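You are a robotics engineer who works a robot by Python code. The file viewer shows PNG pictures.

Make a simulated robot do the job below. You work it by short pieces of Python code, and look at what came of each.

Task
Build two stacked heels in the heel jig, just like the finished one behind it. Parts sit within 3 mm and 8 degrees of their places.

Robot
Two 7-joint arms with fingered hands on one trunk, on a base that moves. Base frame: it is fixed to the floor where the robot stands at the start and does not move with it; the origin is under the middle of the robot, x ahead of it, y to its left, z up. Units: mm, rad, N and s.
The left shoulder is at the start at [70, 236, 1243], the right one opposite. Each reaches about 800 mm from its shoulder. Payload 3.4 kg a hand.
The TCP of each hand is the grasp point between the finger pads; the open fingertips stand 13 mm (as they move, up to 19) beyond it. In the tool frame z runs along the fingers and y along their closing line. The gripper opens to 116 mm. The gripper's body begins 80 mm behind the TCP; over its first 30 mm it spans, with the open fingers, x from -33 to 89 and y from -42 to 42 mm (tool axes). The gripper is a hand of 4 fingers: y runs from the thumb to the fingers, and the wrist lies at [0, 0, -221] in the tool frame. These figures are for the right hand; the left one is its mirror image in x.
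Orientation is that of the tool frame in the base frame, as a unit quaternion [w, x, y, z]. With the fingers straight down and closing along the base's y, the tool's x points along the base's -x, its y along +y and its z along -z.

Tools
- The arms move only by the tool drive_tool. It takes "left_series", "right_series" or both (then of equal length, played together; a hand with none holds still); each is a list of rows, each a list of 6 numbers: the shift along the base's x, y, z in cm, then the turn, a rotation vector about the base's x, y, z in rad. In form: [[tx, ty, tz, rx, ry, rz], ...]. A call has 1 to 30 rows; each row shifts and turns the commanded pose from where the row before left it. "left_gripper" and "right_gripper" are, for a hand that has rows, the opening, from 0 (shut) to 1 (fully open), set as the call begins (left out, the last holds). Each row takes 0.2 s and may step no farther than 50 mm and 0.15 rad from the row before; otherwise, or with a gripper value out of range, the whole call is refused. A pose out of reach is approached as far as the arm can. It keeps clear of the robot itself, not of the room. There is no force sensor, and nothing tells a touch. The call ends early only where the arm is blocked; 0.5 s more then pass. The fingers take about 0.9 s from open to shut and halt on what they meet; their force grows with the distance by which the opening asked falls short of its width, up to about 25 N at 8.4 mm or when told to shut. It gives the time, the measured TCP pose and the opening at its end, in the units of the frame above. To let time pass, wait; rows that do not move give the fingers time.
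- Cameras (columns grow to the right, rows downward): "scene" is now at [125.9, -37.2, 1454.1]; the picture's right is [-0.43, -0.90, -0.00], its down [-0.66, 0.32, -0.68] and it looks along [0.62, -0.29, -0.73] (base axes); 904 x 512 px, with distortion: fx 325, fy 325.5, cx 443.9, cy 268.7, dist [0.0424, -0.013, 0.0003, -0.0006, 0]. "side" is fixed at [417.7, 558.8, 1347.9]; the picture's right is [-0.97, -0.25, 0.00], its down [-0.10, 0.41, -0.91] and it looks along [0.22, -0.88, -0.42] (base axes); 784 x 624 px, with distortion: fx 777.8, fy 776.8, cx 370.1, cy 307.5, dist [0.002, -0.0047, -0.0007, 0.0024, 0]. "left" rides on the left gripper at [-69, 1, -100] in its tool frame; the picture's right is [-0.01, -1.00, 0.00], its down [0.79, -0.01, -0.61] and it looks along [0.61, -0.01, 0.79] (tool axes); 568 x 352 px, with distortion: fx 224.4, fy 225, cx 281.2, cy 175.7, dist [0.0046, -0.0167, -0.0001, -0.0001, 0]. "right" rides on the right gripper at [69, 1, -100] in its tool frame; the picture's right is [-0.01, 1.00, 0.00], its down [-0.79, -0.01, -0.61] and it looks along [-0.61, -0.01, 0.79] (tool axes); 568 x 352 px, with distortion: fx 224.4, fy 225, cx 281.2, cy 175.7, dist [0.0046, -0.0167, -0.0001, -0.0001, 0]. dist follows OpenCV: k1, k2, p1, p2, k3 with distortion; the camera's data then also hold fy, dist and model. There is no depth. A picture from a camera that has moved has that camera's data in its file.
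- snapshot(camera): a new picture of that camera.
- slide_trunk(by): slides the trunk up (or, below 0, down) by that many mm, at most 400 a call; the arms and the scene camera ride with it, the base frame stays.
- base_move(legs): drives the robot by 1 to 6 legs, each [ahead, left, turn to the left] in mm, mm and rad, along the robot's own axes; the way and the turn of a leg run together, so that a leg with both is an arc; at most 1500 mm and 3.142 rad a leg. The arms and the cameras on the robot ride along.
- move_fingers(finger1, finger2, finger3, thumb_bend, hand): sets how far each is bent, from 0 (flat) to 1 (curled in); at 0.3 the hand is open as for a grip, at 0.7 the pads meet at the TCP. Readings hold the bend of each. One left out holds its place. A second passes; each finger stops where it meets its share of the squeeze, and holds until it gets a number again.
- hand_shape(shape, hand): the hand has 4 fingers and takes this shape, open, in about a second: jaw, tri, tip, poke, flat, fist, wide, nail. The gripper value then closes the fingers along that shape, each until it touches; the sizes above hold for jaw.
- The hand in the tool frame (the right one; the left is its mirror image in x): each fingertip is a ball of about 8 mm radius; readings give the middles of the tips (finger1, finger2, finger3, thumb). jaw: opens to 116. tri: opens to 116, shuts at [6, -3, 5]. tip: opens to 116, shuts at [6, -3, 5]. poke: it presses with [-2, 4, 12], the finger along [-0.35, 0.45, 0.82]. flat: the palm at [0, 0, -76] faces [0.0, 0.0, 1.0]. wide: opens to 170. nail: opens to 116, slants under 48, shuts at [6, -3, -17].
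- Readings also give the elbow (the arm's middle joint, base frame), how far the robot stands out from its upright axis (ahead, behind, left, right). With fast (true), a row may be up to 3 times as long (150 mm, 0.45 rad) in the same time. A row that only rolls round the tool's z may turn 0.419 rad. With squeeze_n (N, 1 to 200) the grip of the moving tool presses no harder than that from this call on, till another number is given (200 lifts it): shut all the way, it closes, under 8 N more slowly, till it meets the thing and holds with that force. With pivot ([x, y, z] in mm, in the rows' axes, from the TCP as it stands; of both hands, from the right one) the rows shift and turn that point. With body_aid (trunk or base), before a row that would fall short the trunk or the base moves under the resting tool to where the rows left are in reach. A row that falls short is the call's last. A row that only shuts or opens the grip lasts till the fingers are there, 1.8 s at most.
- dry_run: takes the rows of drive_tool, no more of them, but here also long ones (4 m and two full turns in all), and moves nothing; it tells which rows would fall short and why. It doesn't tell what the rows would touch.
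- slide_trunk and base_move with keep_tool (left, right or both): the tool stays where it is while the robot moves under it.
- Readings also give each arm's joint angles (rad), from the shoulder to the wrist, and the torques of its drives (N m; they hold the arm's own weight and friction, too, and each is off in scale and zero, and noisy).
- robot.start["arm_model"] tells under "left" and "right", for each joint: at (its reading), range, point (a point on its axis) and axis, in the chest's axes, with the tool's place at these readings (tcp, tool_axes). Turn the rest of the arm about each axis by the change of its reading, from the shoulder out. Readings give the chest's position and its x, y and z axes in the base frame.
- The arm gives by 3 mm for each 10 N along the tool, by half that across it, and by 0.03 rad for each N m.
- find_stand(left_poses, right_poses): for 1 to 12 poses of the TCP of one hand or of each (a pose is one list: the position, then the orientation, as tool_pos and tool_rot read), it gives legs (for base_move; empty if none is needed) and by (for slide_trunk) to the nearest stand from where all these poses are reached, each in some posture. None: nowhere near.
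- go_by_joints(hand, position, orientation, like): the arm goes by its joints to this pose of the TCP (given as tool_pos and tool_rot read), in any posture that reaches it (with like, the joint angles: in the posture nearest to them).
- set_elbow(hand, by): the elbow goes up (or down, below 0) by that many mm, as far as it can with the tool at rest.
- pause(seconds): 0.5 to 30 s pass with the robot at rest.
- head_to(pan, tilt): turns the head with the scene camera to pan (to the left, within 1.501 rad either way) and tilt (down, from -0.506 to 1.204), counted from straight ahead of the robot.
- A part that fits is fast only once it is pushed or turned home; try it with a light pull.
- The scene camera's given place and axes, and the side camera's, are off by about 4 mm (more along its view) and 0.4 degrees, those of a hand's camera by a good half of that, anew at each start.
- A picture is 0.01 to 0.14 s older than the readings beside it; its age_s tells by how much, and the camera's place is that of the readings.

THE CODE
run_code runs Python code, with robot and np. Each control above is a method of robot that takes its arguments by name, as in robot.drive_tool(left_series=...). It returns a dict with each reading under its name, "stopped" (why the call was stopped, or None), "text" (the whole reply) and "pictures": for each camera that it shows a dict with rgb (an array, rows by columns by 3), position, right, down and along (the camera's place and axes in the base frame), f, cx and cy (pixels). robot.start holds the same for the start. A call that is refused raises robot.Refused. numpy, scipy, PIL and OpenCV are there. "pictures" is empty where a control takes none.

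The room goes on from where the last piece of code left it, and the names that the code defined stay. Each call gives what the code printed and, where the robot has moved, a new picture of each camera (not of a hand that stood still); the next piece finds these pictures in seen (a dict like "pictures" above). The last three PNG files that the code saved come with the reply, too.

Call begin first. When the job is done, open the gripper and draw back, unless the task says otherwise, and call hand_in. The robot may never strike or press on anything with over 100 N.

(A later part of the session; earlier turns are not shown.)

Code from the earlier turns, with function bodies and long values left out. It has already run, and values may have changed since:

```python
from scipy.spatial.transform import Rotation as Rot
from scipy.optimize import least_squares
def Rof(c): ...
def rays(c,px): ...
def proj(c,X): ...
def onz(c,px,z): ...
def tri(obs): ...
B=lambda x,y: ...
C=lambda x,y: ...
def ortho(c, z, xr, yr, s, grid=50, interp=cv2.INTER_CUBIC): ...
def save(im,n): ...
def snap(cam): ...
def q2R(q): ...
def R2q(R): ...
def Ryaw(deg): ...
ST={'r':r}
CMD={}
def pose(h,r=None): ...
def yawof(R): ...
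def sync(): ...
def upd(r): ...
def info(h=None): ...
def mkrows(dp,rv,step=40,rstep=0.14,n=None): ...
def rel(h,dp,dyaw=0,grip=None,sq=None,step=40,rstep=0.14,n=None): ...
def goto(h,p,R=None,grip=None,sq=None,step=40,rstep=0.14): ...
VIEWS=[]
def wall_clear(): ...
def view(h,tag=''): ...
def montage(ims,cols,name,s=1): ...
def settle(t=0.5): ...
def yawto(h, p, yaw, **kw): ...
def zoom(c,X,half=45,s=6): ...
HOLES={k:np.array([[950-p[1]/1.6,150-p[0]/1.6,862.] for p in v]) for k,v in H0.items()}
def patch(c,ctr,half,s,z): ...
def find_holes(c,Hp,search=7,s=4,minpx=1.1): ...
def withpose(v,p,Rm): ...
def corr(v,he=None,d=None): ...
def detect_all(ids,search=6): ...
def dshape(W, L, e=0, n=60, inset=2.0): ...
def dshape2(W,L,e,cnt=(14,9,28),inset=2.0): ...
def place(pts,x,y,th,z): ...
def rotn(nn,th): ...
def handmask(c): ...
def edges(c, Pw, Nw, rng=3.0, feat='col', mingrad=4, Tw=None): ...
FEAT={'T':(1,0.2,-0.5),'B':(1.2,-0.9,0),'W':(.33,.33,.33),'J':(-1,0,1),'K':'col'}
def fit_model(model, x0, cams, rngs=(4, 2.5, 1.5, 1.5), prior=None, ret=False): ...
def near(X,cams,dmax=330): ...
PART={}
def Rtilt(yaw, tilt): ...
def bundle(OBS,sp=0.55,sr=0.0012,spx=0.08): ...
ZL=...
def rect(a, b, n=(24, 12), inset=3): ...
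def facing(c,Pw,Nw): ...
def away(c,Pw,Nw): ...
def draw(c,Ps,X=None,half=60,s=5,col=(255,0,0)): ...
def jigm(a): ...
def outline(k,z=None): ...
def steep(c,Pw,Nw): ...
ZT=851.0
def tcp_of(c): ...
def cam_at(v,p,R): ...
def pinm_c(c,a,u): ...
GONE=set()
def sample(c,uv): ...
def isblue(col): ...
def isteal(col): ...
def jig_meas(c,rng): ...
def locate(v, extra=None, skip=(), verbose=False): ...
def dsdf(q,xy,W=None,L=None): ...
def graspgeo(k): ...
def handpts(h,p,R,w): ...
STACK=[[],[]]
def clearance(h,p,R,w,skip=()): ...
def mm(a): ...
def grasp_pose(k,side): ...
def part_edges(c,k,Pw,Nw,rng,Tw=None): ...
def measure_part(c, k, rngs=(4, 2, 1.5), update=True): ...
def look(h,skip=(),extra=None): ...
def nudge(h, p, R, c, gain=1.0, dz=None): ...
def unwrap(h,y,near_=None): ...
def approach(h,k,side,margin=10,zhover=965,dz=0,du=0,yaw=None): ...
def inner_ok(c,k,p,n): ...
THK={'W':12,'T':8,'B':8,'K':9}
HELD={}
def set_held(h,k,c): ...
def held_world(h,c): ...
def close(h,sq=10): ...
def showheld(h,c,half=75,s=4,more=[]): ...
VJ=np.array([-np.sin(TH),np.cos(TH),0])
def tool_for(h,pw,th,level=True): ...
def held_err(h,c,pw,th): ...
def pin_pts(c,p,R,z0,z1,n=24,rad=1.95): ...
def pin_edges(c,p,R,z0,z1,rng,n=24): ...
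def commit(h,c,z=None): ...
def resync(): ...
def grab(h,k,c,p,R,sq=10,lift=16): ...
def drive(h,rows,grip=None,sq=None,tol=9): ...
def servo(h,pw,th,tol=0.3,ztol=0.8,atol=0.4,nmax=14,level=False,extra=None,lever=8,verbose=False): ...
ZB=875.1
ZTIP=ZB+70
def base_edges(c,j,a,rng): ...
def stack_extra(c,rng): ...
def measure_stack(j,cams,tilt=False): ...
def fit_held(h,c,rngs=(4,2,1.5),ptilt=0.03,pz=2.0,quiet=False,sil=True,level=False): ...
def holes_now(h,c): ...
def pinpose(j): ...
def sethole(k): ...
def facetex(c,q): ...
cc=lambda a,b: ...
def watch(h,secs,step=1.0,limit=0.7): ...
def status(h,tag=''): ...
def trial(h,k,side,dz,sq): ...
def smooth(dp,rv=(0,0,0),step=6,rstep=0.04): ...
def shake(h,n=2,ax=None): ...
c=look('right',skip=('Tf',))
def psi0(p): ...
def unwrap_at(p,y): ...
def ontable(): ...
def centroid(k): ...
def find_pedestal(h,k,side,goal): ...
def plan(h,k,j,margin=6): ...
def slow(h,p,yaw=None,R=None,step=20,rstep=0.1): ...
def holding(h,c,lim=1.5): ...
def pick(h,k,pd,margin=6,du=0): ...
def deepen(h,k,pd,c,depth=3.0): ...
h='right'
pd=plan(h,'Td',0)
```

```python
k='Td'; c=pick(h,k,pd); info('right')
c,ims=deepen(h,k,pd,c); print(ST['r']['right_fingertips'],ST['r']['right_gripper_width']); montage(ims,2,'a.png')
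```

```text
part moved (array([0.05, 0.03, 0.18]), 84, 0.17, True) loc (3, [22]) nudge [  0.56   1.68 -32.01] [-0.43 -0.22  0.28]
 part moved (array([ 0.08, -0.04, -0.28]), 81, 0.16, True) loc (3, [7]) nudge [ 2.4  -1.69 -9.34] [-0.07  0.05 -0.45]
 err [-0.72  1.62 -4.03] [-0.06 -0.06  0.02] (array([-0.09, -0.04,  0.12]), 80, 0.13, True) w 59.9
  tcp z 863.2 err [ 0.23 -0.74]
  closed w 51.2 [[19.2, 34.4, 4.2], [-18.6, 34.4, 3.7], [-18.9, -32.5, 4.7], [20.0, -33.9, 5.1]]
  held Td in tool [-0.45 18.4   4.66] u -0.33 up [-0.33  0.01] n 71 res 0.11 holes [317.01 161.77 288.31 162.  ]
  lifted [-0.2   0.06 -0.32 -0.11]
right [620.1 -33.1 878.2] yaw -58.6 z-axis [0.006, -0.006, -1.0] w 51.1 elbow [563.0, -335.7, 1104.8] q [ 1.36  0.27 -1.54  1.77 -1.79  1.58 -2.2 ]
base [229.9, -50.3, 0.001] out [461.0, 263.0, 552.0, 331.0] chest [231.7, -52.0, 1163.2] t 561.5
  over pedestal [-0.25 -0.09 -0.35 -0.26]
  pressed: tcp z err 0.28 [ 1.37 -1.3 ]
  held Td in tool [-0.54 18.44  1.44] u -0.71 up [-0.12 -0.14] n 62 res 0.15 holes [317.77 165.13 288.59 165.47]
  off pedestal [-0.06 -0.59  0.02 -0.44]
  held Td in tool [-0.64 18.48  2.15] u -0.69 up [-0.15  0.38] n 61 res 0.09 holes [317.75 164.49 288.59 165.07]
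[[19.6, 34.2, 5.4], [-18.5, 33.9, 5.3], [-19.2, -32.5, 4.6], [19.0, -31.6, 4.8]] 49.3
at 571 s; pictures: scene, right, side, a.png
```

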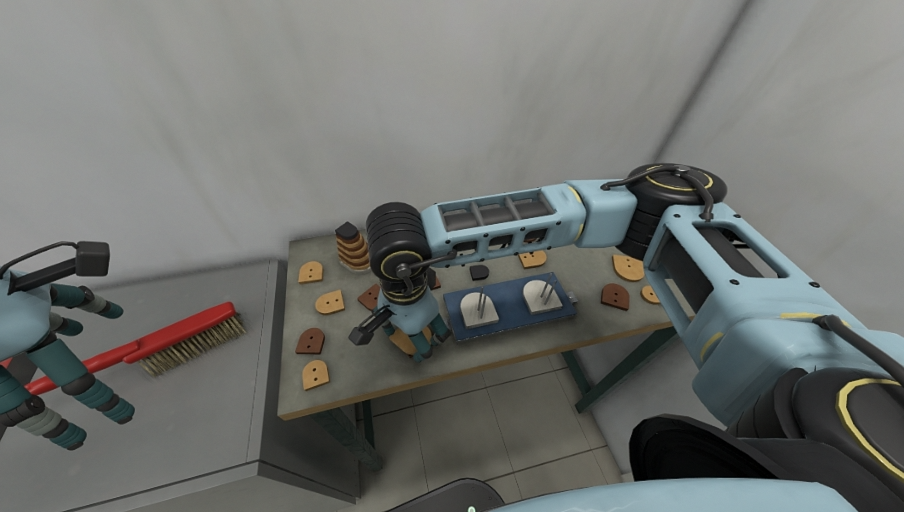

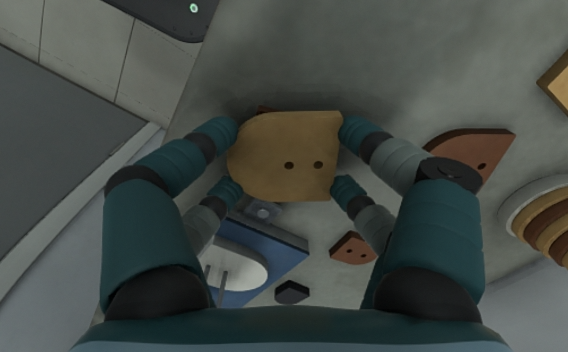

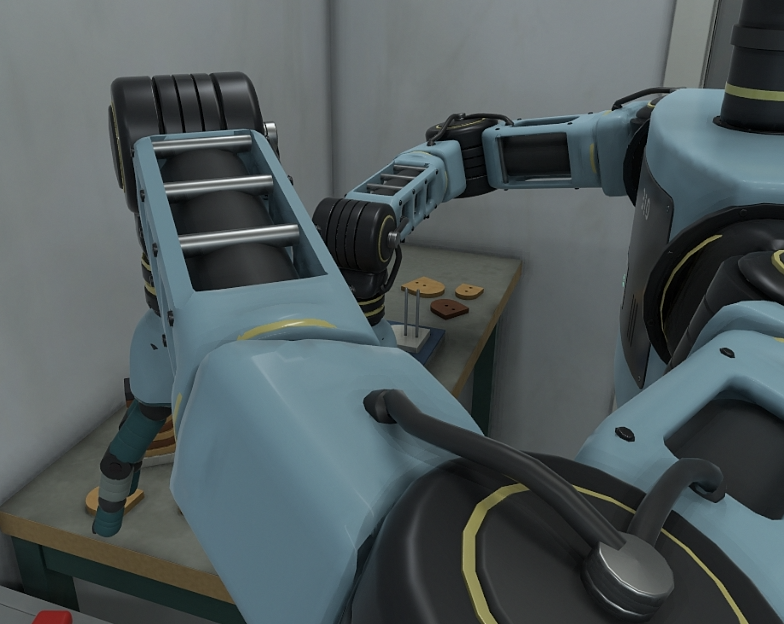

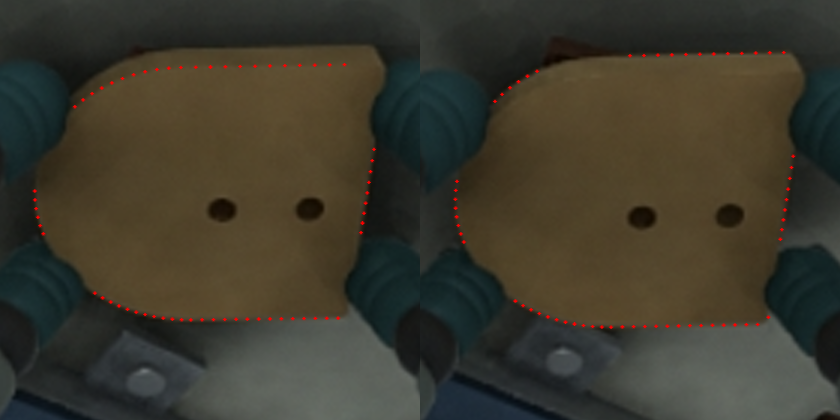

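```python
def carry(h,j,side,c):
    k=HELD[h]['k']; slow(h,[*CMD[h][0][:2],985],step=20); c=look(h); print('  up',holding(h,c))
    pw,th=pinpose(j); p,R=tool_for(h,pw+[0,0,ZTIP+8+25],th,False); y=yawof(R); y=y+360*round(((83.8 if side==1 else 263.8)-y)/360)
    slow(h,[p[0],p[1],985],yaw=y,step=25,rstep=0.12); c=look(h,extra=stack_extra); print('  over pins',holding(h,c)); fit_held(h,c); return c
def align(h,j,c):
    pw,th=pinpose(j); t=THK[HELD[h]['k'][0]]; p,R=tool_for(h,pw+[0,0,ZTIP+t+6],th,False); nudge(h,p,R,c)
    c,ok=servo(h,pw+[0,0,ZTIP+t+1.8],th,tol=0.33,ztol=0.9,atol=0.8,extra=stack_extra); return c,ok
c=carry(h,0,pd['side'],c); c,ok=align(h,0,c); print(holding(h,c)); fit_held(h,c); pw,th=pinpose(0); print(held_err(h,c,pw+[0,0,ZTIP+8],th))
save(draw(c,[HELD[h]['ol'],jig_meas(c,1.5)[0],np.vstack([e[0] for e in stack_extra(c,1.5)]),place([[0,0],[16,0]],pw[0],pw[1],th,ZB)],s=2),'a.png')
```

```text
up [-0.03 -0.15 -0.14 -0.07]
  over pins [-0.01  0.12 -0.    0.36]
  held Td in tool [-0.82 18.5   2.28] u -1.12 up [-0.62  0.61] n 66 res 0.09 holes [317.69 164.62 288.62 165.43]
   servo [1.75, 0.85, 1.23, 0.51, 0.84, 0.36] [-0.22  0.29  0.46] -0.05 (1, [31, 48, 0, 0, 21]) [0.19 0.14 0.17] True
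[ 0.3  -0.01  0.18  0.01]
  held Td in tool [-0.74 18.63  2.17] u -1.1 up [-0.59  0.72] n 58 res 0.11 holes [317.97 164.62 288.82 165.44]
(array([-0.09,  0.35, -1.45]), np.float64(-0.0242402296097343))
at 591 s; pictures: scene, right, side, a.png
```

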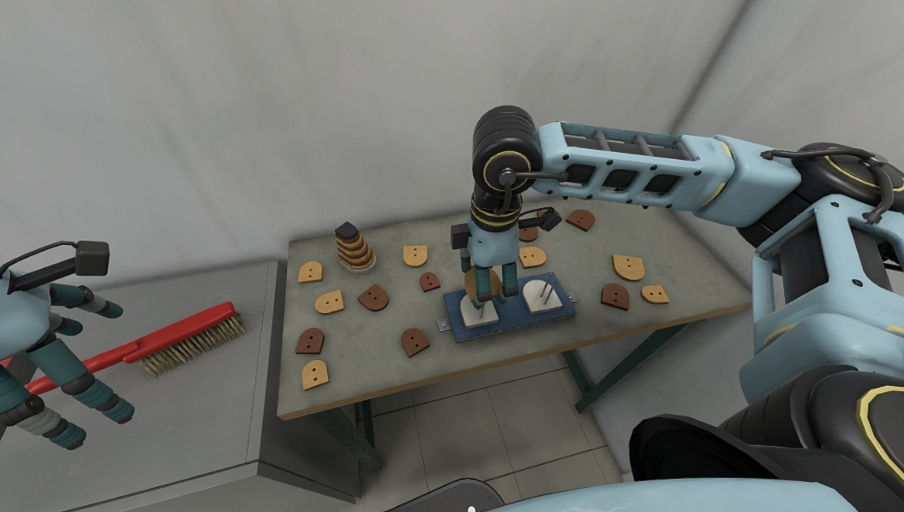

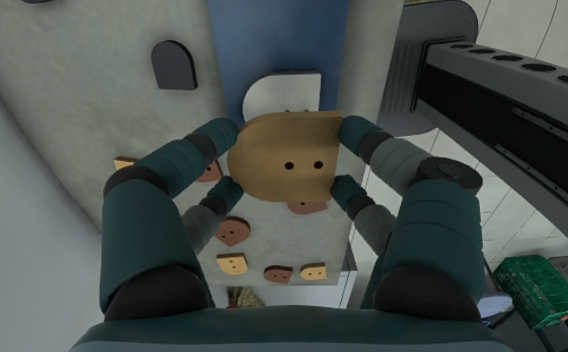

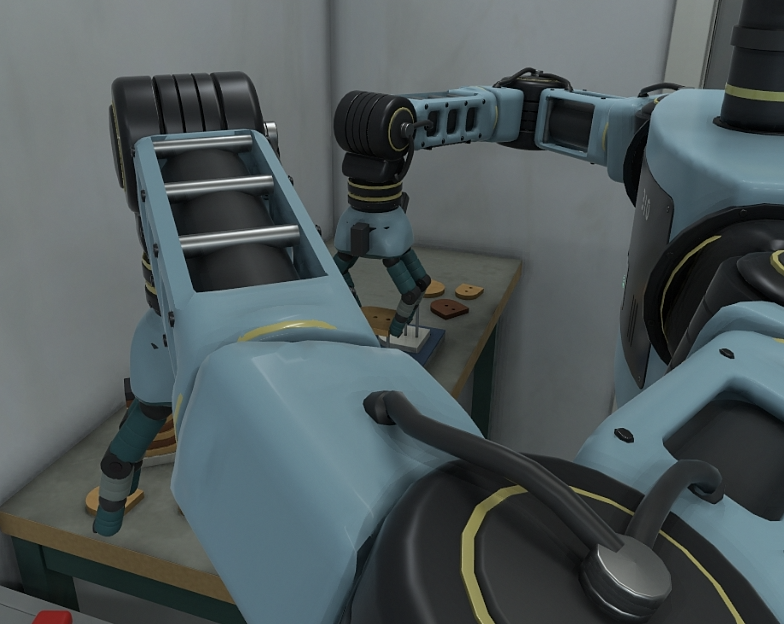

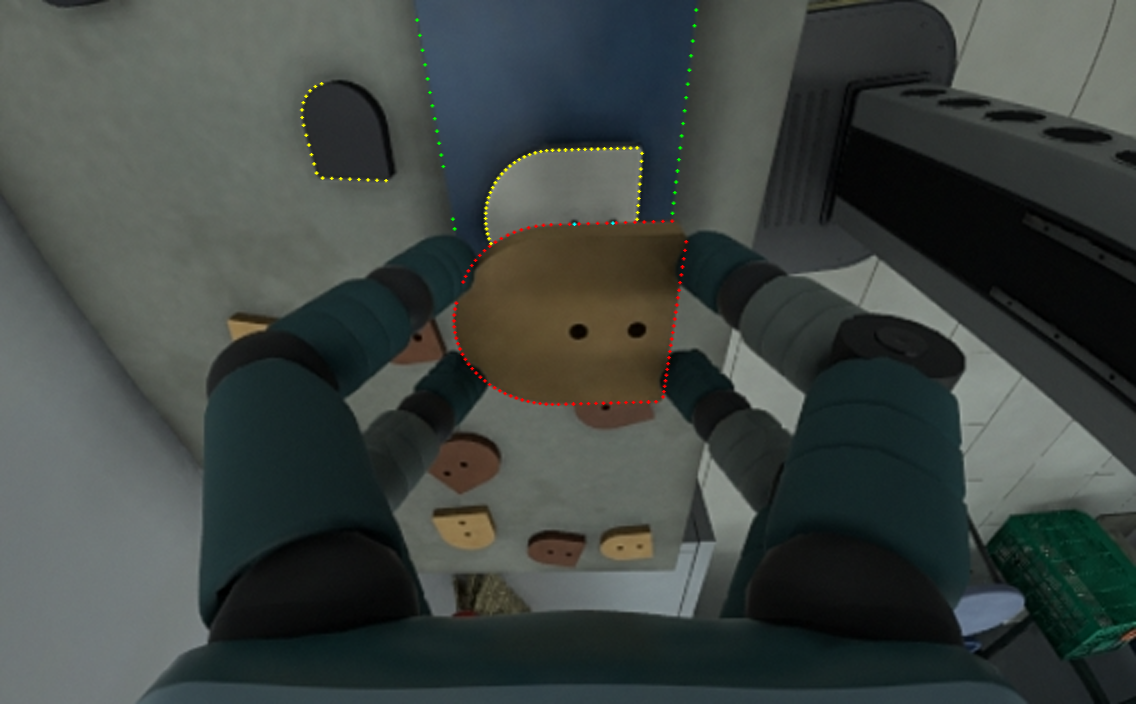

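```python
def slip(h,c):
    Hs=dict(HELD[h]); d=fit_held(h,c,quiet=True,rngs=(3,2,1.5)); n=HELD[h]['ok'].sum(); ctr=HELD[h]['p']+HELD[h]['R'].apply([15,0,0])-Hs['p']-Hs['R'].apply([15,0,0]); ol,ok=HELD[h]['ol'],HELD[h]['ok']
    HELD[h]=Hs; Hs['ol'],Hs['ok']=ol,ok; return ctr,np.degrees(d[3:]),n
def step_down(h,j,c,dz,gain=0.6):
    pw,th=pinpose(j); e,a=held_err(h,c,pw,th); z0=held_world(h,c)[0][2]
    rel(h,[gain*e[0],gain*e[1],-dz],step=4); c=look(h,extra=stack_extra); e,a=held_err(h,c,pw,th); z=held_world(h,c)[0][2]; s=slip(h,c)
    print('   top z %.1f went %.1f of %.1f'%(z,z0-z,dz),'xy',e[:2],'slip',s[0],s[1],s[2]); return c,z0-z,s
ims=[]
for dz in (4.5,4,5):
    c,went,s=step_down(h,0,c,dz,0.6); ims.append(showheld(h,c,70,3))
    if went<dz-2.2 or abs(s[0][2])>1.0 or np.abs(s[1][:2]).max()>3: print('caught?'); break
montage(ims,3,'a.png')
```

```text
top z 950.9 went 3.7 of 4.5 xy [0.24 0.64] slip [-0.06  0.01 -0.03] [0.17 0.11 0.18] 58
   top z 945.9 went 5.0 of 4.0 xy [-0.36 -0.04] slip [-0.05 -0.09 -0.16] [-0.13  0.68  0.25] 59
   top z 940.8 went 5.1 of 5.0 xy [ 0.19 -0.79] slip [-0.12  0.04  0.27] [ 0.15 -0.36 -0.06] 60
at 595 s; pictures: scene, right, side, a.png
```

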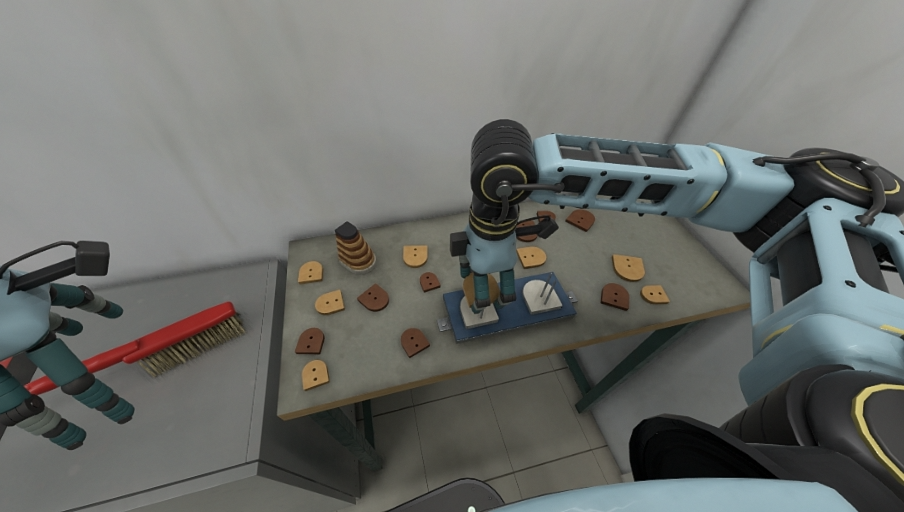

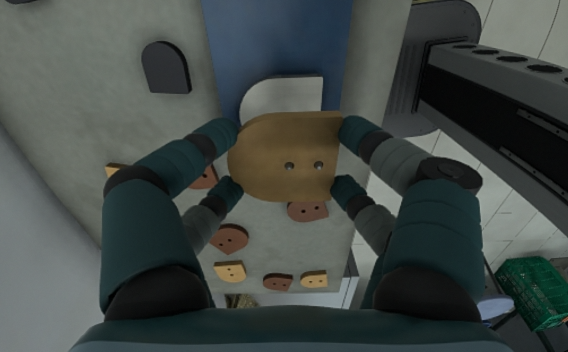

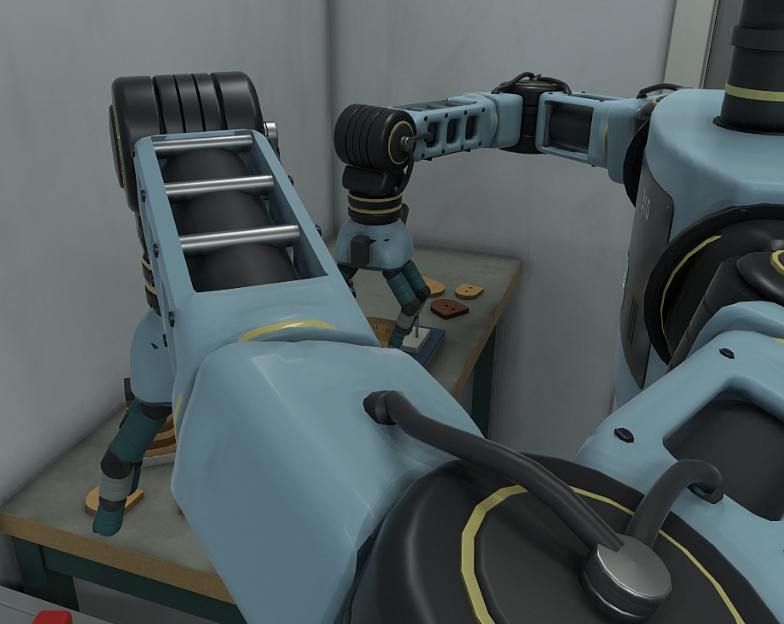

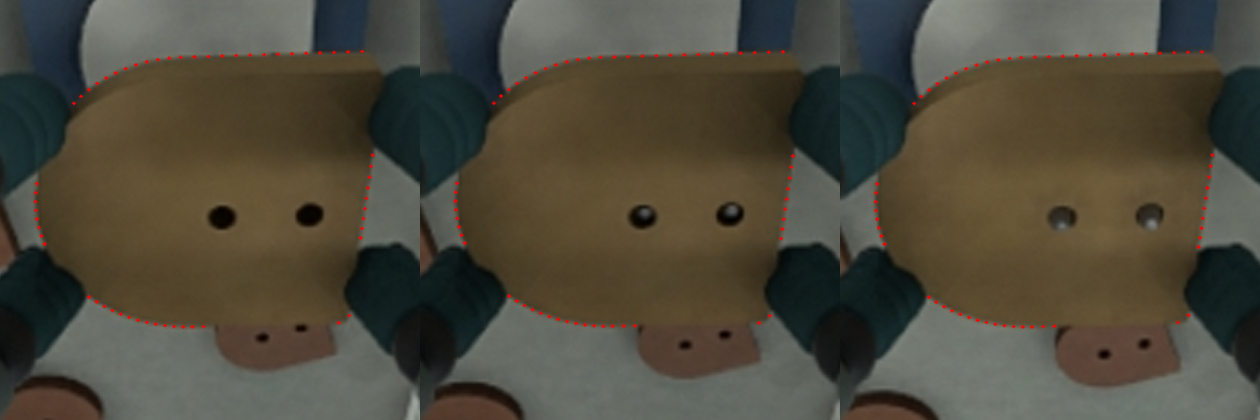

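```python
def slide_down(h,j,c,gap=2.0):
    k=HELD[h]['k']; zs=PART[STACK[j][-1]]['z']+THK[k[0]]
    while True:
        rem=held_world(h,c)[0][2]-zs-gap
        if rem<1.0: break
        dz=rem if rem<7 else min(11,rem-3); c,went,s=step_down(h,j,c,dz,0.7)
        if (went<dz-2.5 or s[0][2]<-1.5 or np.abs(s[1][:2]).max()>4) and held_world(h,c)[0][2]-zs>4.5: raise RuntimeError('caught on the pins')
    return c,zs
def top_edges(c,k,a,rng):
    q=PART[k]; pts,nn=dshape2(q['W'],q['L'],10,(20,12,40)); Pw=place(pts,*a); Nw=rotn(nn,a[2])
    p,n,ok=edges(c,Pw,Nw,rng,'col',3); ci=sample(c,p-2.2*n); t=k[0]; r=ci[:,0]/(ci[:,1]+1)
    ok&=((ci[:,0]>1.3*ci[:,2])&(r<1.42) if t=='T' else (r>1.3) if t=='B' else (ci.max(1)<85)&(np.ptp(ci,axis=1)<14))&~isteal(sample(c,p+2*n))
    dd=c['position']-Pw; ok&=((dd*Nw).sum(1)<0)|((dd*Nw).sum(1)>0.2*np.linalg.norm(dd,axis=1))
    return pts,p,n,ok
def measure_top(j,cams):
    k=STACK[j][-1]; q=PART[k]; a=np.array([q['x'],q['y'],q['th'],q['z']])
    for rng in (2.5,1.5,1.5):
        M=[(c,top_edges(c,k,a,rng)) for c in cams]
        s=least_squares(lambda a:np.concatenate([((proj(c,place(pts[ok],*a))-p[ok])*n[ok]).sum(1) for c,(pts,p,n,ok) in M if ok.any()]),a,loss='cauchy',f_scale=.3,x_scale=[1,1,.02,1]); a=s.x
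    b=PART[STACK[j][0]]; print('  top',k,'off pins',a[:2]-[b['x'],b['y']],'%.1f deg'%np.degrees(a[2]-b['th']),'z err %.2f'%(a[3]-q['z']),'n',[int(m[1][3].sum()) for m in M],'res %.2f'%np.median(np.abs(s.fun)))
    q.update(x=a[0],y=a[1],th=a[2]); return a[3]-q['z']
def release(h,j,c,zs):
    k=HELD[h]['k']; w=ST['r'][h+'_gripper_width']; drive(h,[[0]*6]*3,grip=(w+16)/116,sq=6)
    pw,th=pinpose(j); PART[k].update(x=pw[0],y=pw[1],th=th,z=zs); STACK[j].append(k)
    rel(h,[0,0,20],step=10); cams=[look(h)]; goto(h,[*CMD[h][0][:2],985],step=25); cams.append(look(h))
    y=ST['yaw_'+h]; s=1 if y<180 else -1
    yawto(h,pw+[15,0,990]+(25 if j==1 else -25)*VJ,y-65*s); cams.append(look(h))
    measure_stack(j,cams); dz=measure_top(j,cams)
    ims=[draw(cc,[outline(k)],pw+[10,0,zs+15],75,3) for cc in (cams[0],cams[2])]
    return dz,ims
c,zs=slide_down(h,0,c); dz,ims=release(h,0,c,zs); montage(ims,2,'a.png')
```

```text
top z 929.8 went 10.9 of 11.0 xy [-0.24  0.48] slip [-0.02  0.06 -0.09] [-0.23 -0.11 -0.05] 61
   top z 918.3 went 11.6 of 11.0 xy [-0.06 -0.43] slip [-0.1   0.13  0.15] [ 0.31 -0.23 -0.31] 68
   top z 907.7 went 10.6 of 11.0 xy [-0.19  0.29] slip [ 0.19 -0.22  0.09] [ 0.82  0.16 -0.71] 63
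   top z 895.6 went 12.1 of 11.0 xy [ 0.04 -0.13] slip [ 0.2  -0.29  0.17] [ 1.01  0.04 -0.91] 62
   top z 889.2 went 6.4 of 7.5 xy [0.22 0.8 ] slip [ 0.1  -0.33  0.01] [ 0.66  0.15 -0.69] 57
   top z 884.5 went 4.7 of 4.1 xy [0.26 0.18] slip [ 0.07 -0.18 -0.18] [ 0.25  0.39 -0.29] 62
  stack 0 base off seat [-0.08 -0.88] 0.24 deg moved [-0.29 -0.19] tilt [-0. -0.] n [(8, 56), (22, 38), (7, 38)] res 0.31
  top Td off pins [0.36 0.09] -0.7 deg z err -0.29 n [72, 61, 47] res 0.11
at 612 s; pictures: scene, right, side, a.png
```

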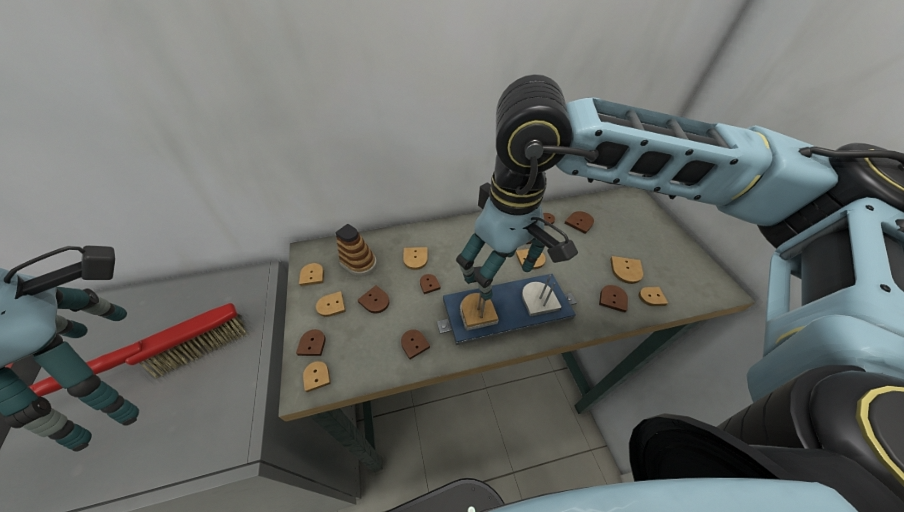

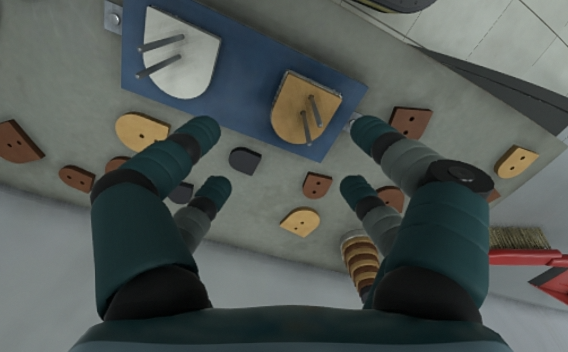

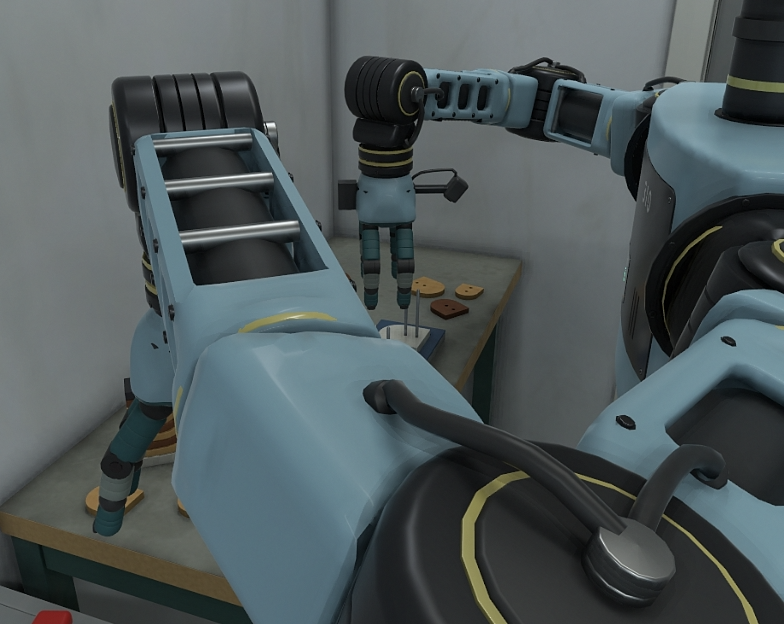

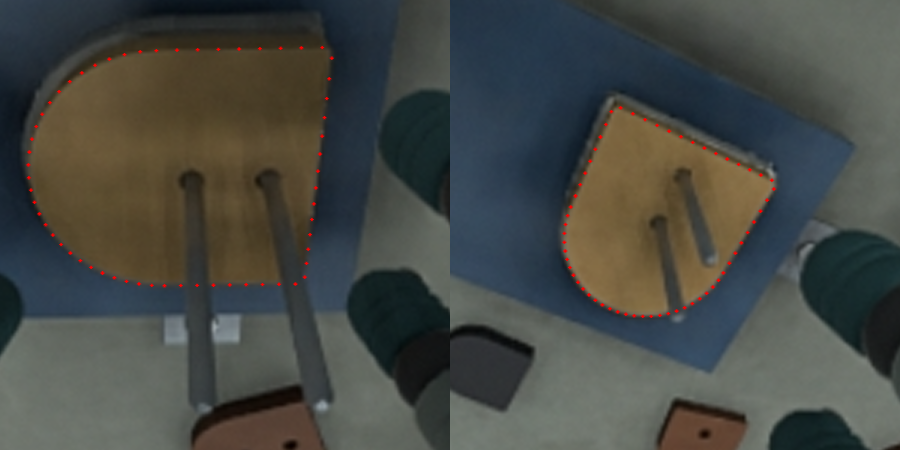

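```python
DIRTY={'Bc'}; ST['hold']=None
def hidden(c,Pw):
    if ST['hold'] is None or ST['hold']!=c['hand']: return np.zeros(len(Pw),bool)
    H=HELD[c['hand']]; p,R=held_world(c['hand'],c); u=R.apply([1,0,0]); q=dict(PART[H['k']],x=p[0],y=p[1],th=np.arctan2(u[1],u[0])); out=np.zeros(len(Pw),bool)
    for z in (p[2],p[2]-8):
        X=Pw+(c['position']-Pw)*((z-Pw[:,2:])/(c['position'][2]-Pw[:,2:])); out|=dsdf(q,X)<2.0
    return out
def stack_extra(c,rng):
    E=[]
    for j in (0,1):
        k=STACK[j][-1]; q=PART[k]; a=[q['x'],q['y'],q['th']]
        if len(STACK[j])==1: pts,p,n,ok=base_edges(c,j,a,min(rng,2.5))
        else: pts,p,n,ok=top_edges(c,k,a+[q['z']],min(rng,2.5))
        Pw=place(pts,*a,q['z']); ok&=~hidden(c,Pw); E.append((Pw[ok],p[ok],n[ok],0.6))
    for k in ('K1','K2'):
        if k in GONE or k in DIRTY: continue
        q=PART[k]; pts,nn=dshape2(31,36,10,(8,6,16)); Pw=place(pts,q['x'],q['y'],q['th'],q['z']); p,n,ok=part_edges(c,k,Pw,rotn(nn,q['th']),rng); ok&=~hidden(c,Pw); E.append((Pw[ok],p[ok],n[ok],0.5))
    return E
def look(h,skip=(),extra=None):
    settle(); v=view(h)
    if len(VIEWS)>80: VIEWS.pop(60)
    return locate(v,extra=extra,skip=tuple(skip)+tuple(DIRTY))
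def refresh(c):
    for k in list(DIRTY):
        if k in GONE: DIRTY.discard(k); continue
        if k in HOLES and c['sd'][:3].max()<0.3 and find_holes(c,HOLES[k],search=4,minpx=1.6) is not None:
            m=measure_part(c,k); sethole(k); DIRTY.discard(k); print('  refreshed',k,m[0])
def thread(h,j,c):
    ims=[]
    for dz in (4.5,4,5):
        c,went,s=step_down(h,j,c,dz,0.6)
        if went<dz-2.2 or s[0][2]<-1.0 or np.abs(s[1][:2]).max()>3:
            montage([showheld(h,c,70,5)],1,'a.png'); raise RuntimeError('caught at the tips')
    return c,showheld(h,c,75,3)
def do_lift(k,j,pd=None,margin=6,du=0,h='right'):
    pd=pd or plan(h,k,j,margin); ST['pd']=pd; assert pd is not None
    c=pick(h,k,pd,margin,du); ST['hold']=h; c,_=deepen(h,k,pd,c); DIRTY.add(pd['b'])
    return finish(h,j,pd['side'],c)
def finish(h,j,side,c):
    c=carry(h,j,side,c); c,ok=align(h,j,c); holding(h,c,1.0); assert ok
    c,im=thread(h,j,c); c,zs=slide_down(h,j,c); ST['hold']=None; dz,ims=release(h,j,c,zs); refresh(look(h)); print('DONE',STACK,'dz %.2f'%dz)
    assert abs(dz)<1.2
    return [im]+ims
ims=do_lift('Be',0); montage(ims,3,'a.png')
```

```text
Be side 1 yaw 259 q7 -152 [('Tf', 4.3), ('wall', 12.9), ('Bf', 14.6)] {'cost': 86, 'b': 'K1', 'y': np.float64(256.5005824870249), 'p': array([ 779.14, -360.51,  869.34]), 'm': np.float64(14.4), 'y0': np.float64(258.7781399619382), 'cl': ('Tf', 10.3), 'path': ('K1', 10.9), 'side': 1}
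Be side -1 yaw 79 q7 28 [('Tf', 4.3), ('wall', 12.9), ('Bf', 14.6)] {'cost': 87, 'b': 'K1', 'y': np.float64(81.50058248702484), 'p': array([ 779.14, -360.51,  869.34]), 'm': np.float64(14.7), 'y0': np.float64(78.77813996193825), 'cl': ('Tf', 9.7), 'path': ('K1', 11.9), 'side': -1}
 part moved (array([0.31, 0.17, 0.14]), 57, 0.08, True) loc (2, [20]) nudge [  1.91  -1.73 -27.91] [-0.36  0.25 -0.09]
 part moved (array([-0.18,  0.23, -0.15]), 58, 0.16, True) loc (4, [14]) nudge [  0.8    1.42 -10.41] [ 0.18  0.01 -0.32]
 err [-1.14  0.05 -4.79] [ 0.19 -0.11  0.29] (array([ 0.1 , -0.28, -0.  ]), 58, 0.14, True) w 56.1
  tcp z 863.46 err [-1.13 -0.38]
  closed w 48.3 [[18.9, 31.1, 3.9], [-18.6, 32.9, 3.8], [-19.1, -32.0, 4.5], [19.1, -31.1, 3.8]]
  held Be in tool [-0.13 16.4   4.88] u -0.83 up [-0.23 -0.15] n 69 res 0.16 holes [313.39 161.05 284.62 161.45]
  lifted [-0.18 -0.06 -0.17 -0.13]
  over pedestal [-0.12 -0.14 -0.18 -0.1 ]
  pressed: tcp z err -0.43 [-0.72  1.03]
  held Be in tool [-0.25 16.12  1.4 ] u -0.69 up [-0.1   0.16] n 62 res 0.18 holes [313.56 164.72 284.28 165.25]
  off pedestal [-0.03 -0.68 -0.01 -0.74]
  held Be in tool [-0.23 16.17  2.  ] u -0.95 up [-0.38 -0.42] n 67 res 0.12 holes [313.58 164.02 284.33 164.47]
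  up [-0.05  0.01 -0.07  0.  ]
  over pins [0.26 0.14 0.2  0.08]
  held Be in tool [-0.35 16.29  2.05] u -0.66 up [-0.69 -0.19] n 54 res 0.05 holes [313.84 164.19 284.62 164.57]
   servo [0.69, 0.64, 0.35] [ 0.31 -0.12 -0.37] -0.24 (0, [35, 34, 0, 21]) [0.19 0.2  0.19] True
   top z 951.7 went 3.5 of 4.5 xy [-0.26 -0.43] slip [ 0.01 -0.03  0.08] [-0.66 -0.16  0.11] 38
   top z 947.7 went 4.1 of 4.0 xy [0.8  0.17] slip [-0.27  0.04 -0.2 ] [-1.51 -0.28  0.64] 37
   top z 942.7 went 4.9 of 5.0 xy [1.11 0.26] slip [0.17 0.21 0.45] [-0.44 -1.83 -1.27] 37
   top z 931.1 went 11.6 of 11.0 xy [-0.29 -0.79] slip [-0.13  0.09  0.47] [-1.05 -0.62 -0.12] 41
   top z 920.2 went 10.9 of 11.0 xy [0.36 0.83] slip [-0.07  0.19  0.26] [-1.25 -0.96 -0.49] 39
   top z 908.9 went 11.3 of 11.0 xy [ 0.24 -0.32] slip [-0.46  0.09  0.42] [-1.91 -0.39  0.25] 40
   top z 898.1 went 10.9 of 11.0 xy [-1.05 -0.82] slip [-0.48  0.25  0.45] [-2.03 -1.4  -1.8 ] 38
   top z 892.2 went 5.9 of 5.0 xy [-0.36 -0.1 ] slip [ 0.28 -0.1   0.34] [ 0.57  0.12 -0.42] 37
  stack 0 base off seat [ 0.44 -0.3 ] -0.25 deg moved [0.52 0.58] tilt [-0. -0.] n [(10, 68), (22, 58), (3, 58)] res 0.38
  top Be off pins [-0.21 -0.18] 0.4 deg z err -0.56 n [47, 61, 40] res 0.13
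  refreshed Bc [-0.91  0.85  0.26]
DONE [['W1', 'Td', 'Be'], ['W2']] dz -0.56
at 672 s; pictures: scene, side, a.png
```

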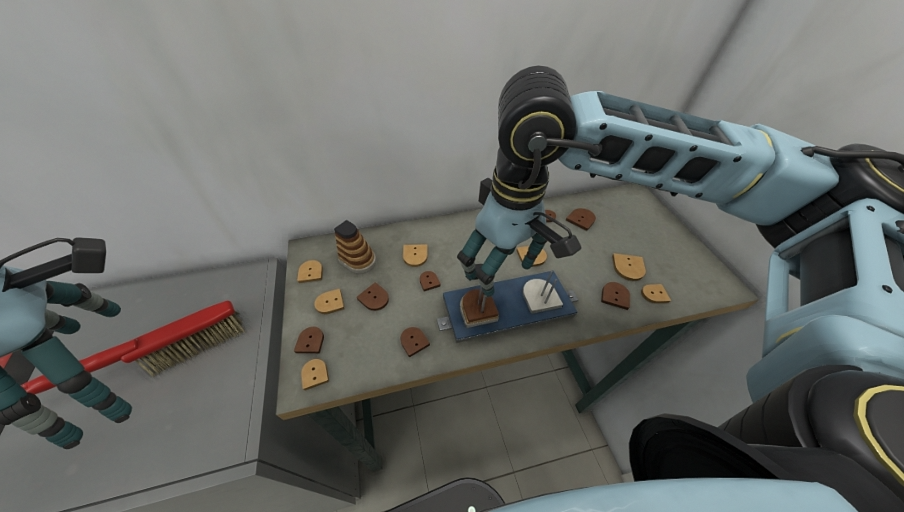

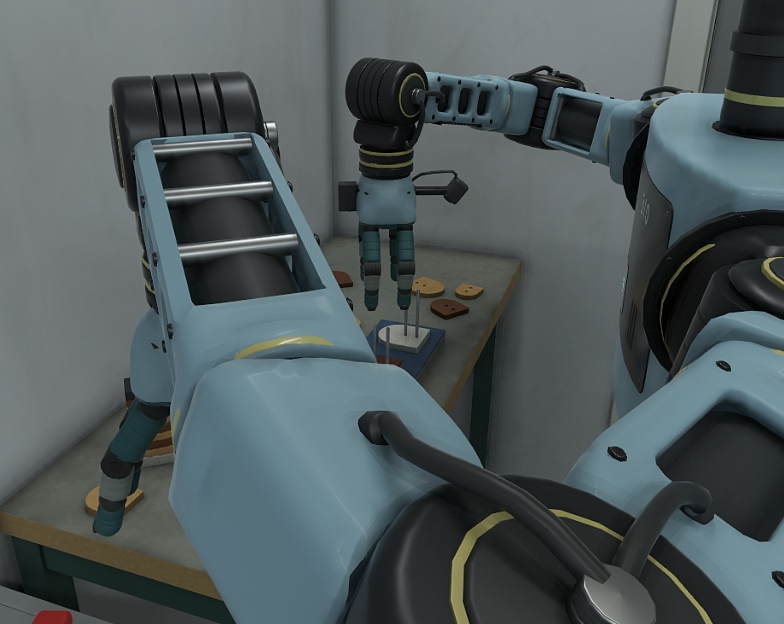

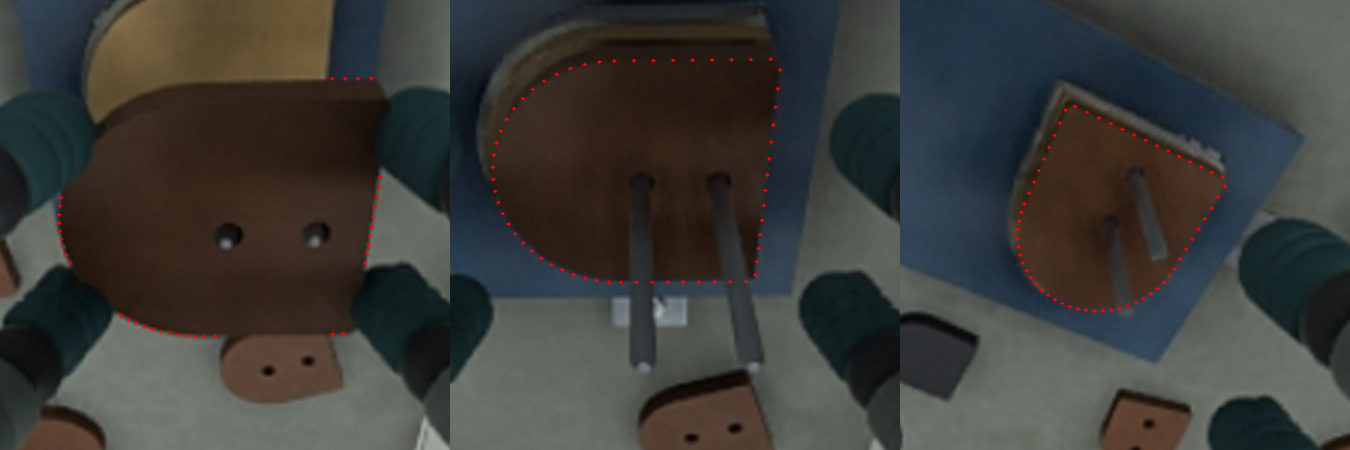

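```python
def fit_held(h,c,rngs=(4,2,1.5),ptilt=0.03,pz=2.0,quiet=False,sil=True,level=False,search=5):
    H=HELD[h]; k=H['k']; q=PART[k]; pts,nn=dshape2(q['W'],q['L'],10,(24,14,44)); pts=np.c_[pts,0*pts[:,0]]; nn=np.c_[nn,0*nn[:,0]]
    p0,R0_=held_world(h,c); hl=np.array([[0,0,0],[16,0,0.]]); d=np.zeros(6); f=None
    if level: u=R0_.apply([1,0,0]); R0_=Rot.from_euler('z',np.arctan2(u[1],u[0])); p0[2]=q['z']; ptilt=0.001; pz=0.4
    T=lambda d:(p0+d[:3],Rot.from_rotvec(d[3:])*R0_)
    if k in HOLES and search:
        f=find_holes(c,p0+R0_.apply(hl),search=search)
        if f is not None:
            e=f[1][1]-f[1][0]; u=R0_.apply([1,0,0]); d[:2]=(f[1][0]-p0)[:2]; d[5]=(np.arctan2(e[1],e[0])-np.arctan2(u[1],u[0])+np.pi)%(2*np.pi)-np.pi; rngs=(2.5,1.5,1.5)
    fc=facing(c,p0+R0_.apply(pts),R0_.apply(nn))
    if sil: pts[fc,2]=-THK[k[0]]
    for rng in rngs:
        pp,RR=T(d); Pw=pp+RR.apply(pts); Nw=RR.apply(nn)
        if sil:
            p,n,ok=edges(c,Pw,Nw,rng,'col',3); ci=sample(c,p-2.0*n); co=sample(c,p+2.2*n)
            warm=lambda a:(a[:,0]-a[:,2])/(a[:,0]+8); rg=lambda a:(a[:,0]+3)/(a[:,1]+3)
            if k[0] in 'TB': ok&=(warm(ci)>0.2)&((warm(co)<0.17)|((rg(ci)-rg(co))*(1 if k[0]=='B' else -1)>0.13))&~isteal(co)
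            else: ok&=inner_ok(c,k,p,n)
        else:
            p,n,ok=edges(c,Pw,Nw,rng,'col' if k[0] in 'K' else (.6,.4,0) if k[0]=='B' else FEAT[k[0]],2); p2,n2,ok2=part_edges(c,k,Pw,Nw,rng)
            ok&=inner_ok(c,k,p,n); p[~fc]=p2[~fc]; ok[~fc]=ok2[~fc]
            if k[0]=='K': ok[fc]=False
        def res(d):
            pp,RR=T(d); r=((proj(c,pp+RR.apply(pts[ok]))-p[ok])*n[ok]).sum(1)/0.4
            if f is not None: r=np.r_[r,(proj(c,pp+RR.apply(hl))-f[0]).ravel()/0.06]
            r=np.sign(r)*np.sqrt(2*np.log1p(r*r/2)); return np.r_[r,d[2]/pz,d[3:5]/ptilt]
        s=least_squares(res,d,x_scale=[1,1,1,.02,.02,.02]); d=s.x
    pp,RR=T(d); p_,R_=tcp_of(c); H['p']=R_.inv().apply(pp-p_); H['R']=R_.inv()*RR
    H['ol']=pp+RR.apply(pts); H['ok']=ok; H['holes']=None if f is None else f[0]
    if not quiet: print('  held',k,'in tool',H['p'],'u',np.degrees(H['R'].apply([1,0,0])[0]).round(2),'up',np.degrees(H['R'].apply([0,0,1])[:2]),'n',ok.sum(),'res %.2f'%(np.median(np.abs(s.fun))*.4))
    return d
def slip(h,c):
    Hs=dict(HELD[h]); d=fit_held(h,c,quiet=True,rngs=(3,2,1.5),search=0); n=HELD[h]['ok'].sum(); ctr=HELD[h]['p']+HELD[h]['R'].apply([15,0,0])-Hs['p']-Hs['R'].apply([15,0,0]); ol,ok=HELD[h]['ol'],HELD[h]['ok']
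    HELD[h]=Hs; Hs['ol'],Hs['ok']=ol,ok; return ctr,np.degrees(d[3:]),n
PART['Be']['z']-=0.3
k='Tg'; pd=plan(h,k,1,5); assert pd is not None
c=pick(h,k,pd,5); ST['hold']=h; c,ims=deepen(h,k,pd,c,depth=3.5); DIRTY.add(pd['b'])
slow(h,[*CMD[h][0][:2],985]); c=look(h); print(holding(h,c))
slow(h,[690,-330,1020],yaw=180); c=look(h); print(holding(h,c)); fit_held(h,c); info()
for y in (90,180,270,0):
    rows=[[1,9,2,0,0,np.radians(y-180)],[0,0,0,np.pi/2,0,0]]
    print('right',y,robot.dry_run(right_series=rows)['text'][:330])
```

```text
Tg side 1 yaw 239 q7 -146 [('Th', -1.8), ('Bh', 3.5), ('Bg', 60.2)] {'cost': 85, 'b': 'Th', 'y': np.float64(237.60607241097188), 'p': array([ 543.53, -571.14,  868.59]), 'm': np.float64(11.7), 'y0': np.float64(239.04590549507867), 'cl': ('Bh', 21.6), 'path': ('Th', 7.6), 'side': 1}
Tg side -1 yaw 59 q7 34 [('Th', -1.8), ('Bh', 3.5), ('Bg', 60.2)] {'cost': 90, 'b': 'Th', 'y': np.float64(57.606072410971876), 'p': array([ 543.53, -571.14,  868.59]), 'm': np.float64(11.7), 'y0': np.float64(59.04590549507867), 'cl': ('Bh', 21.6), 'path': ('Th', 7.6), 'side': -1}
Traceback (most recent call last):
  File "code48", line 37, in <module>
    k='Tg'; pd=plan(h,k,1,5); assert pd is not None
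                                     ^^^^^^^^^^^^^^
AssertionError
at 672 s; pictures: none, as the robot has not moved
```

```python
def putdown(h,p,yaw,c,open_by=12):
    k=HELD[h]['k']; off=CMD[h][0]-tcp_of(c)[0]; slow(h,[p[0]+off[0],p[1]+off[1],CMD[h][0][2]],yaw=yaw,step=12,rstep=0.08); c=look(h); print('  at place',holding(h,c))
    nudge(h,[p[0],p[1],ZT+16],Ryaw(yaw),c); c=look(h); nudge(h,[p[0],p[1],ZT+12.6],Ryaw(yaw),c); c=look(h); commit(h,c,ZL if k[0]!='K' else 859.6)
    drive(h,[[0]*6]*3,grip=(ST['r'][h+'_gripper_width']+open_by)/116,sq=6); ST['hold']=None; GONE.discard(k)
    rel(h,[0,0,35],step=10); c=look(h,skip=(k,)); print('  put down',measure_part(c,k))
    if k in HOLES: sethole(k)
    return c
k='Th'; p,y,w=grasp_pose(k,1); y=unwrap_at(p,y); print(y,psi0(p),clearance(h,p,Ryaw(y),w+6,skip=(k,)))
c=pick(h,k,dict(side=1,y0=y)); im=showheld(h,c,70,4); print(ST['r']['right_fingertips'])
c=putdown(h,p+[-3,-30,0],y,c); info('right'); save(im,'a.png')
pd=plan(h,'Tg',1,5)
```

```text
162.45704082196545 92.18657017109295 [('Tg', 5.3), ('Bh', 13.1), ('tab', 97.9)]
 part moved (array([ 0.1 , -0.36,  0.32]), 84, 0.08, True) loc (0, [18]) nudge [  1.69  -2.44 -29.27] [ 0.34  0.06 -0.08]
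 part moved (array([ 0.03,  0.14, -0.07]), 77, 0.15, True) loc (0, [10]) nudge [ 1.46  0.13 -9.8 ] [-0.2   0.17 -0.13]
 err [ 0.62  0.51 -3.66] [-0.25  0.06 -0.02] (array([-0.38, -0.51, -0.05]), 83, 0.1, True) w 40.4
  tcp z 864.77 err [-0.27 -0.84]
  closed w 31.2 [[18.4, 22.7, 5.1], [-18.8, 22.5, 4.9], [-19.4, -23.0, 5.3], [17.6, -22.6, 4.7]]
  held Th in tool [-0.27  7.56  5.32] u -0.33 up [-0.04  0.31] n 70 res 0.08
  lifted [-0.22 -0.11 -0.32 -0.16]
[[18.4, 22.7, 5.1], [-18.8, 22.5, 4.9], [-19.4, -23.0, 5.3], [17.6, -22.6, 4.7]]
  at place [-0.23 -0.16 -0.35 -0.18]
  put down (array([ 0.43,  0.94, -0.85]), 84, 0.16, True)
right [ 541.2 -601.4  897.5] yaw 162.9 z-axis [0.006, -0.001, -1.0] w 44.0 elbow [243.9, -557.8, 1184.2] q [ 1.22  1.9  -1.43  1.85 -1.51  1.35 -1.32]
base [229.9, -50.3, 0.001] out [452.0, 263.0, 550.0, 618.0] chest [230.6, -54.6, 1159.6] t 695.0
Tg side 1 yaw 239 q7 -146 [('Bh', 3.5), ('Th', 13.0), ('Bg', 60.2)] {'cost': 95, 'b': 'Th', 'y': np.float64(232.04156450025286), 'p': array([ 540.78, -599.87,  868.59]), 'm': np.float64(11.9), 'y0': np.float64(239.04590549507867), 'cl': ('Bh', 41.9), 'path': ('Th', 7.6), 'side': 1}
Tg side -1 yaw 59 q7 34 [('Bh', 3.5), ('Th', 13.0), ('Bg', 60.2)] {'cost': 99, 'b': 'Th', 'y': np.float64(62.04156450025286), 'p': array([ 540.78, -599.87,  868.59]), 'm': np.float64(12.2), 'y0': np.float64(59.04590549507867), 'cl': ('Bh', 47.8), 'path': ('Th', 7.6), 'side': -1}
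at 695 s; pictures: scene, right, side, a.png
```

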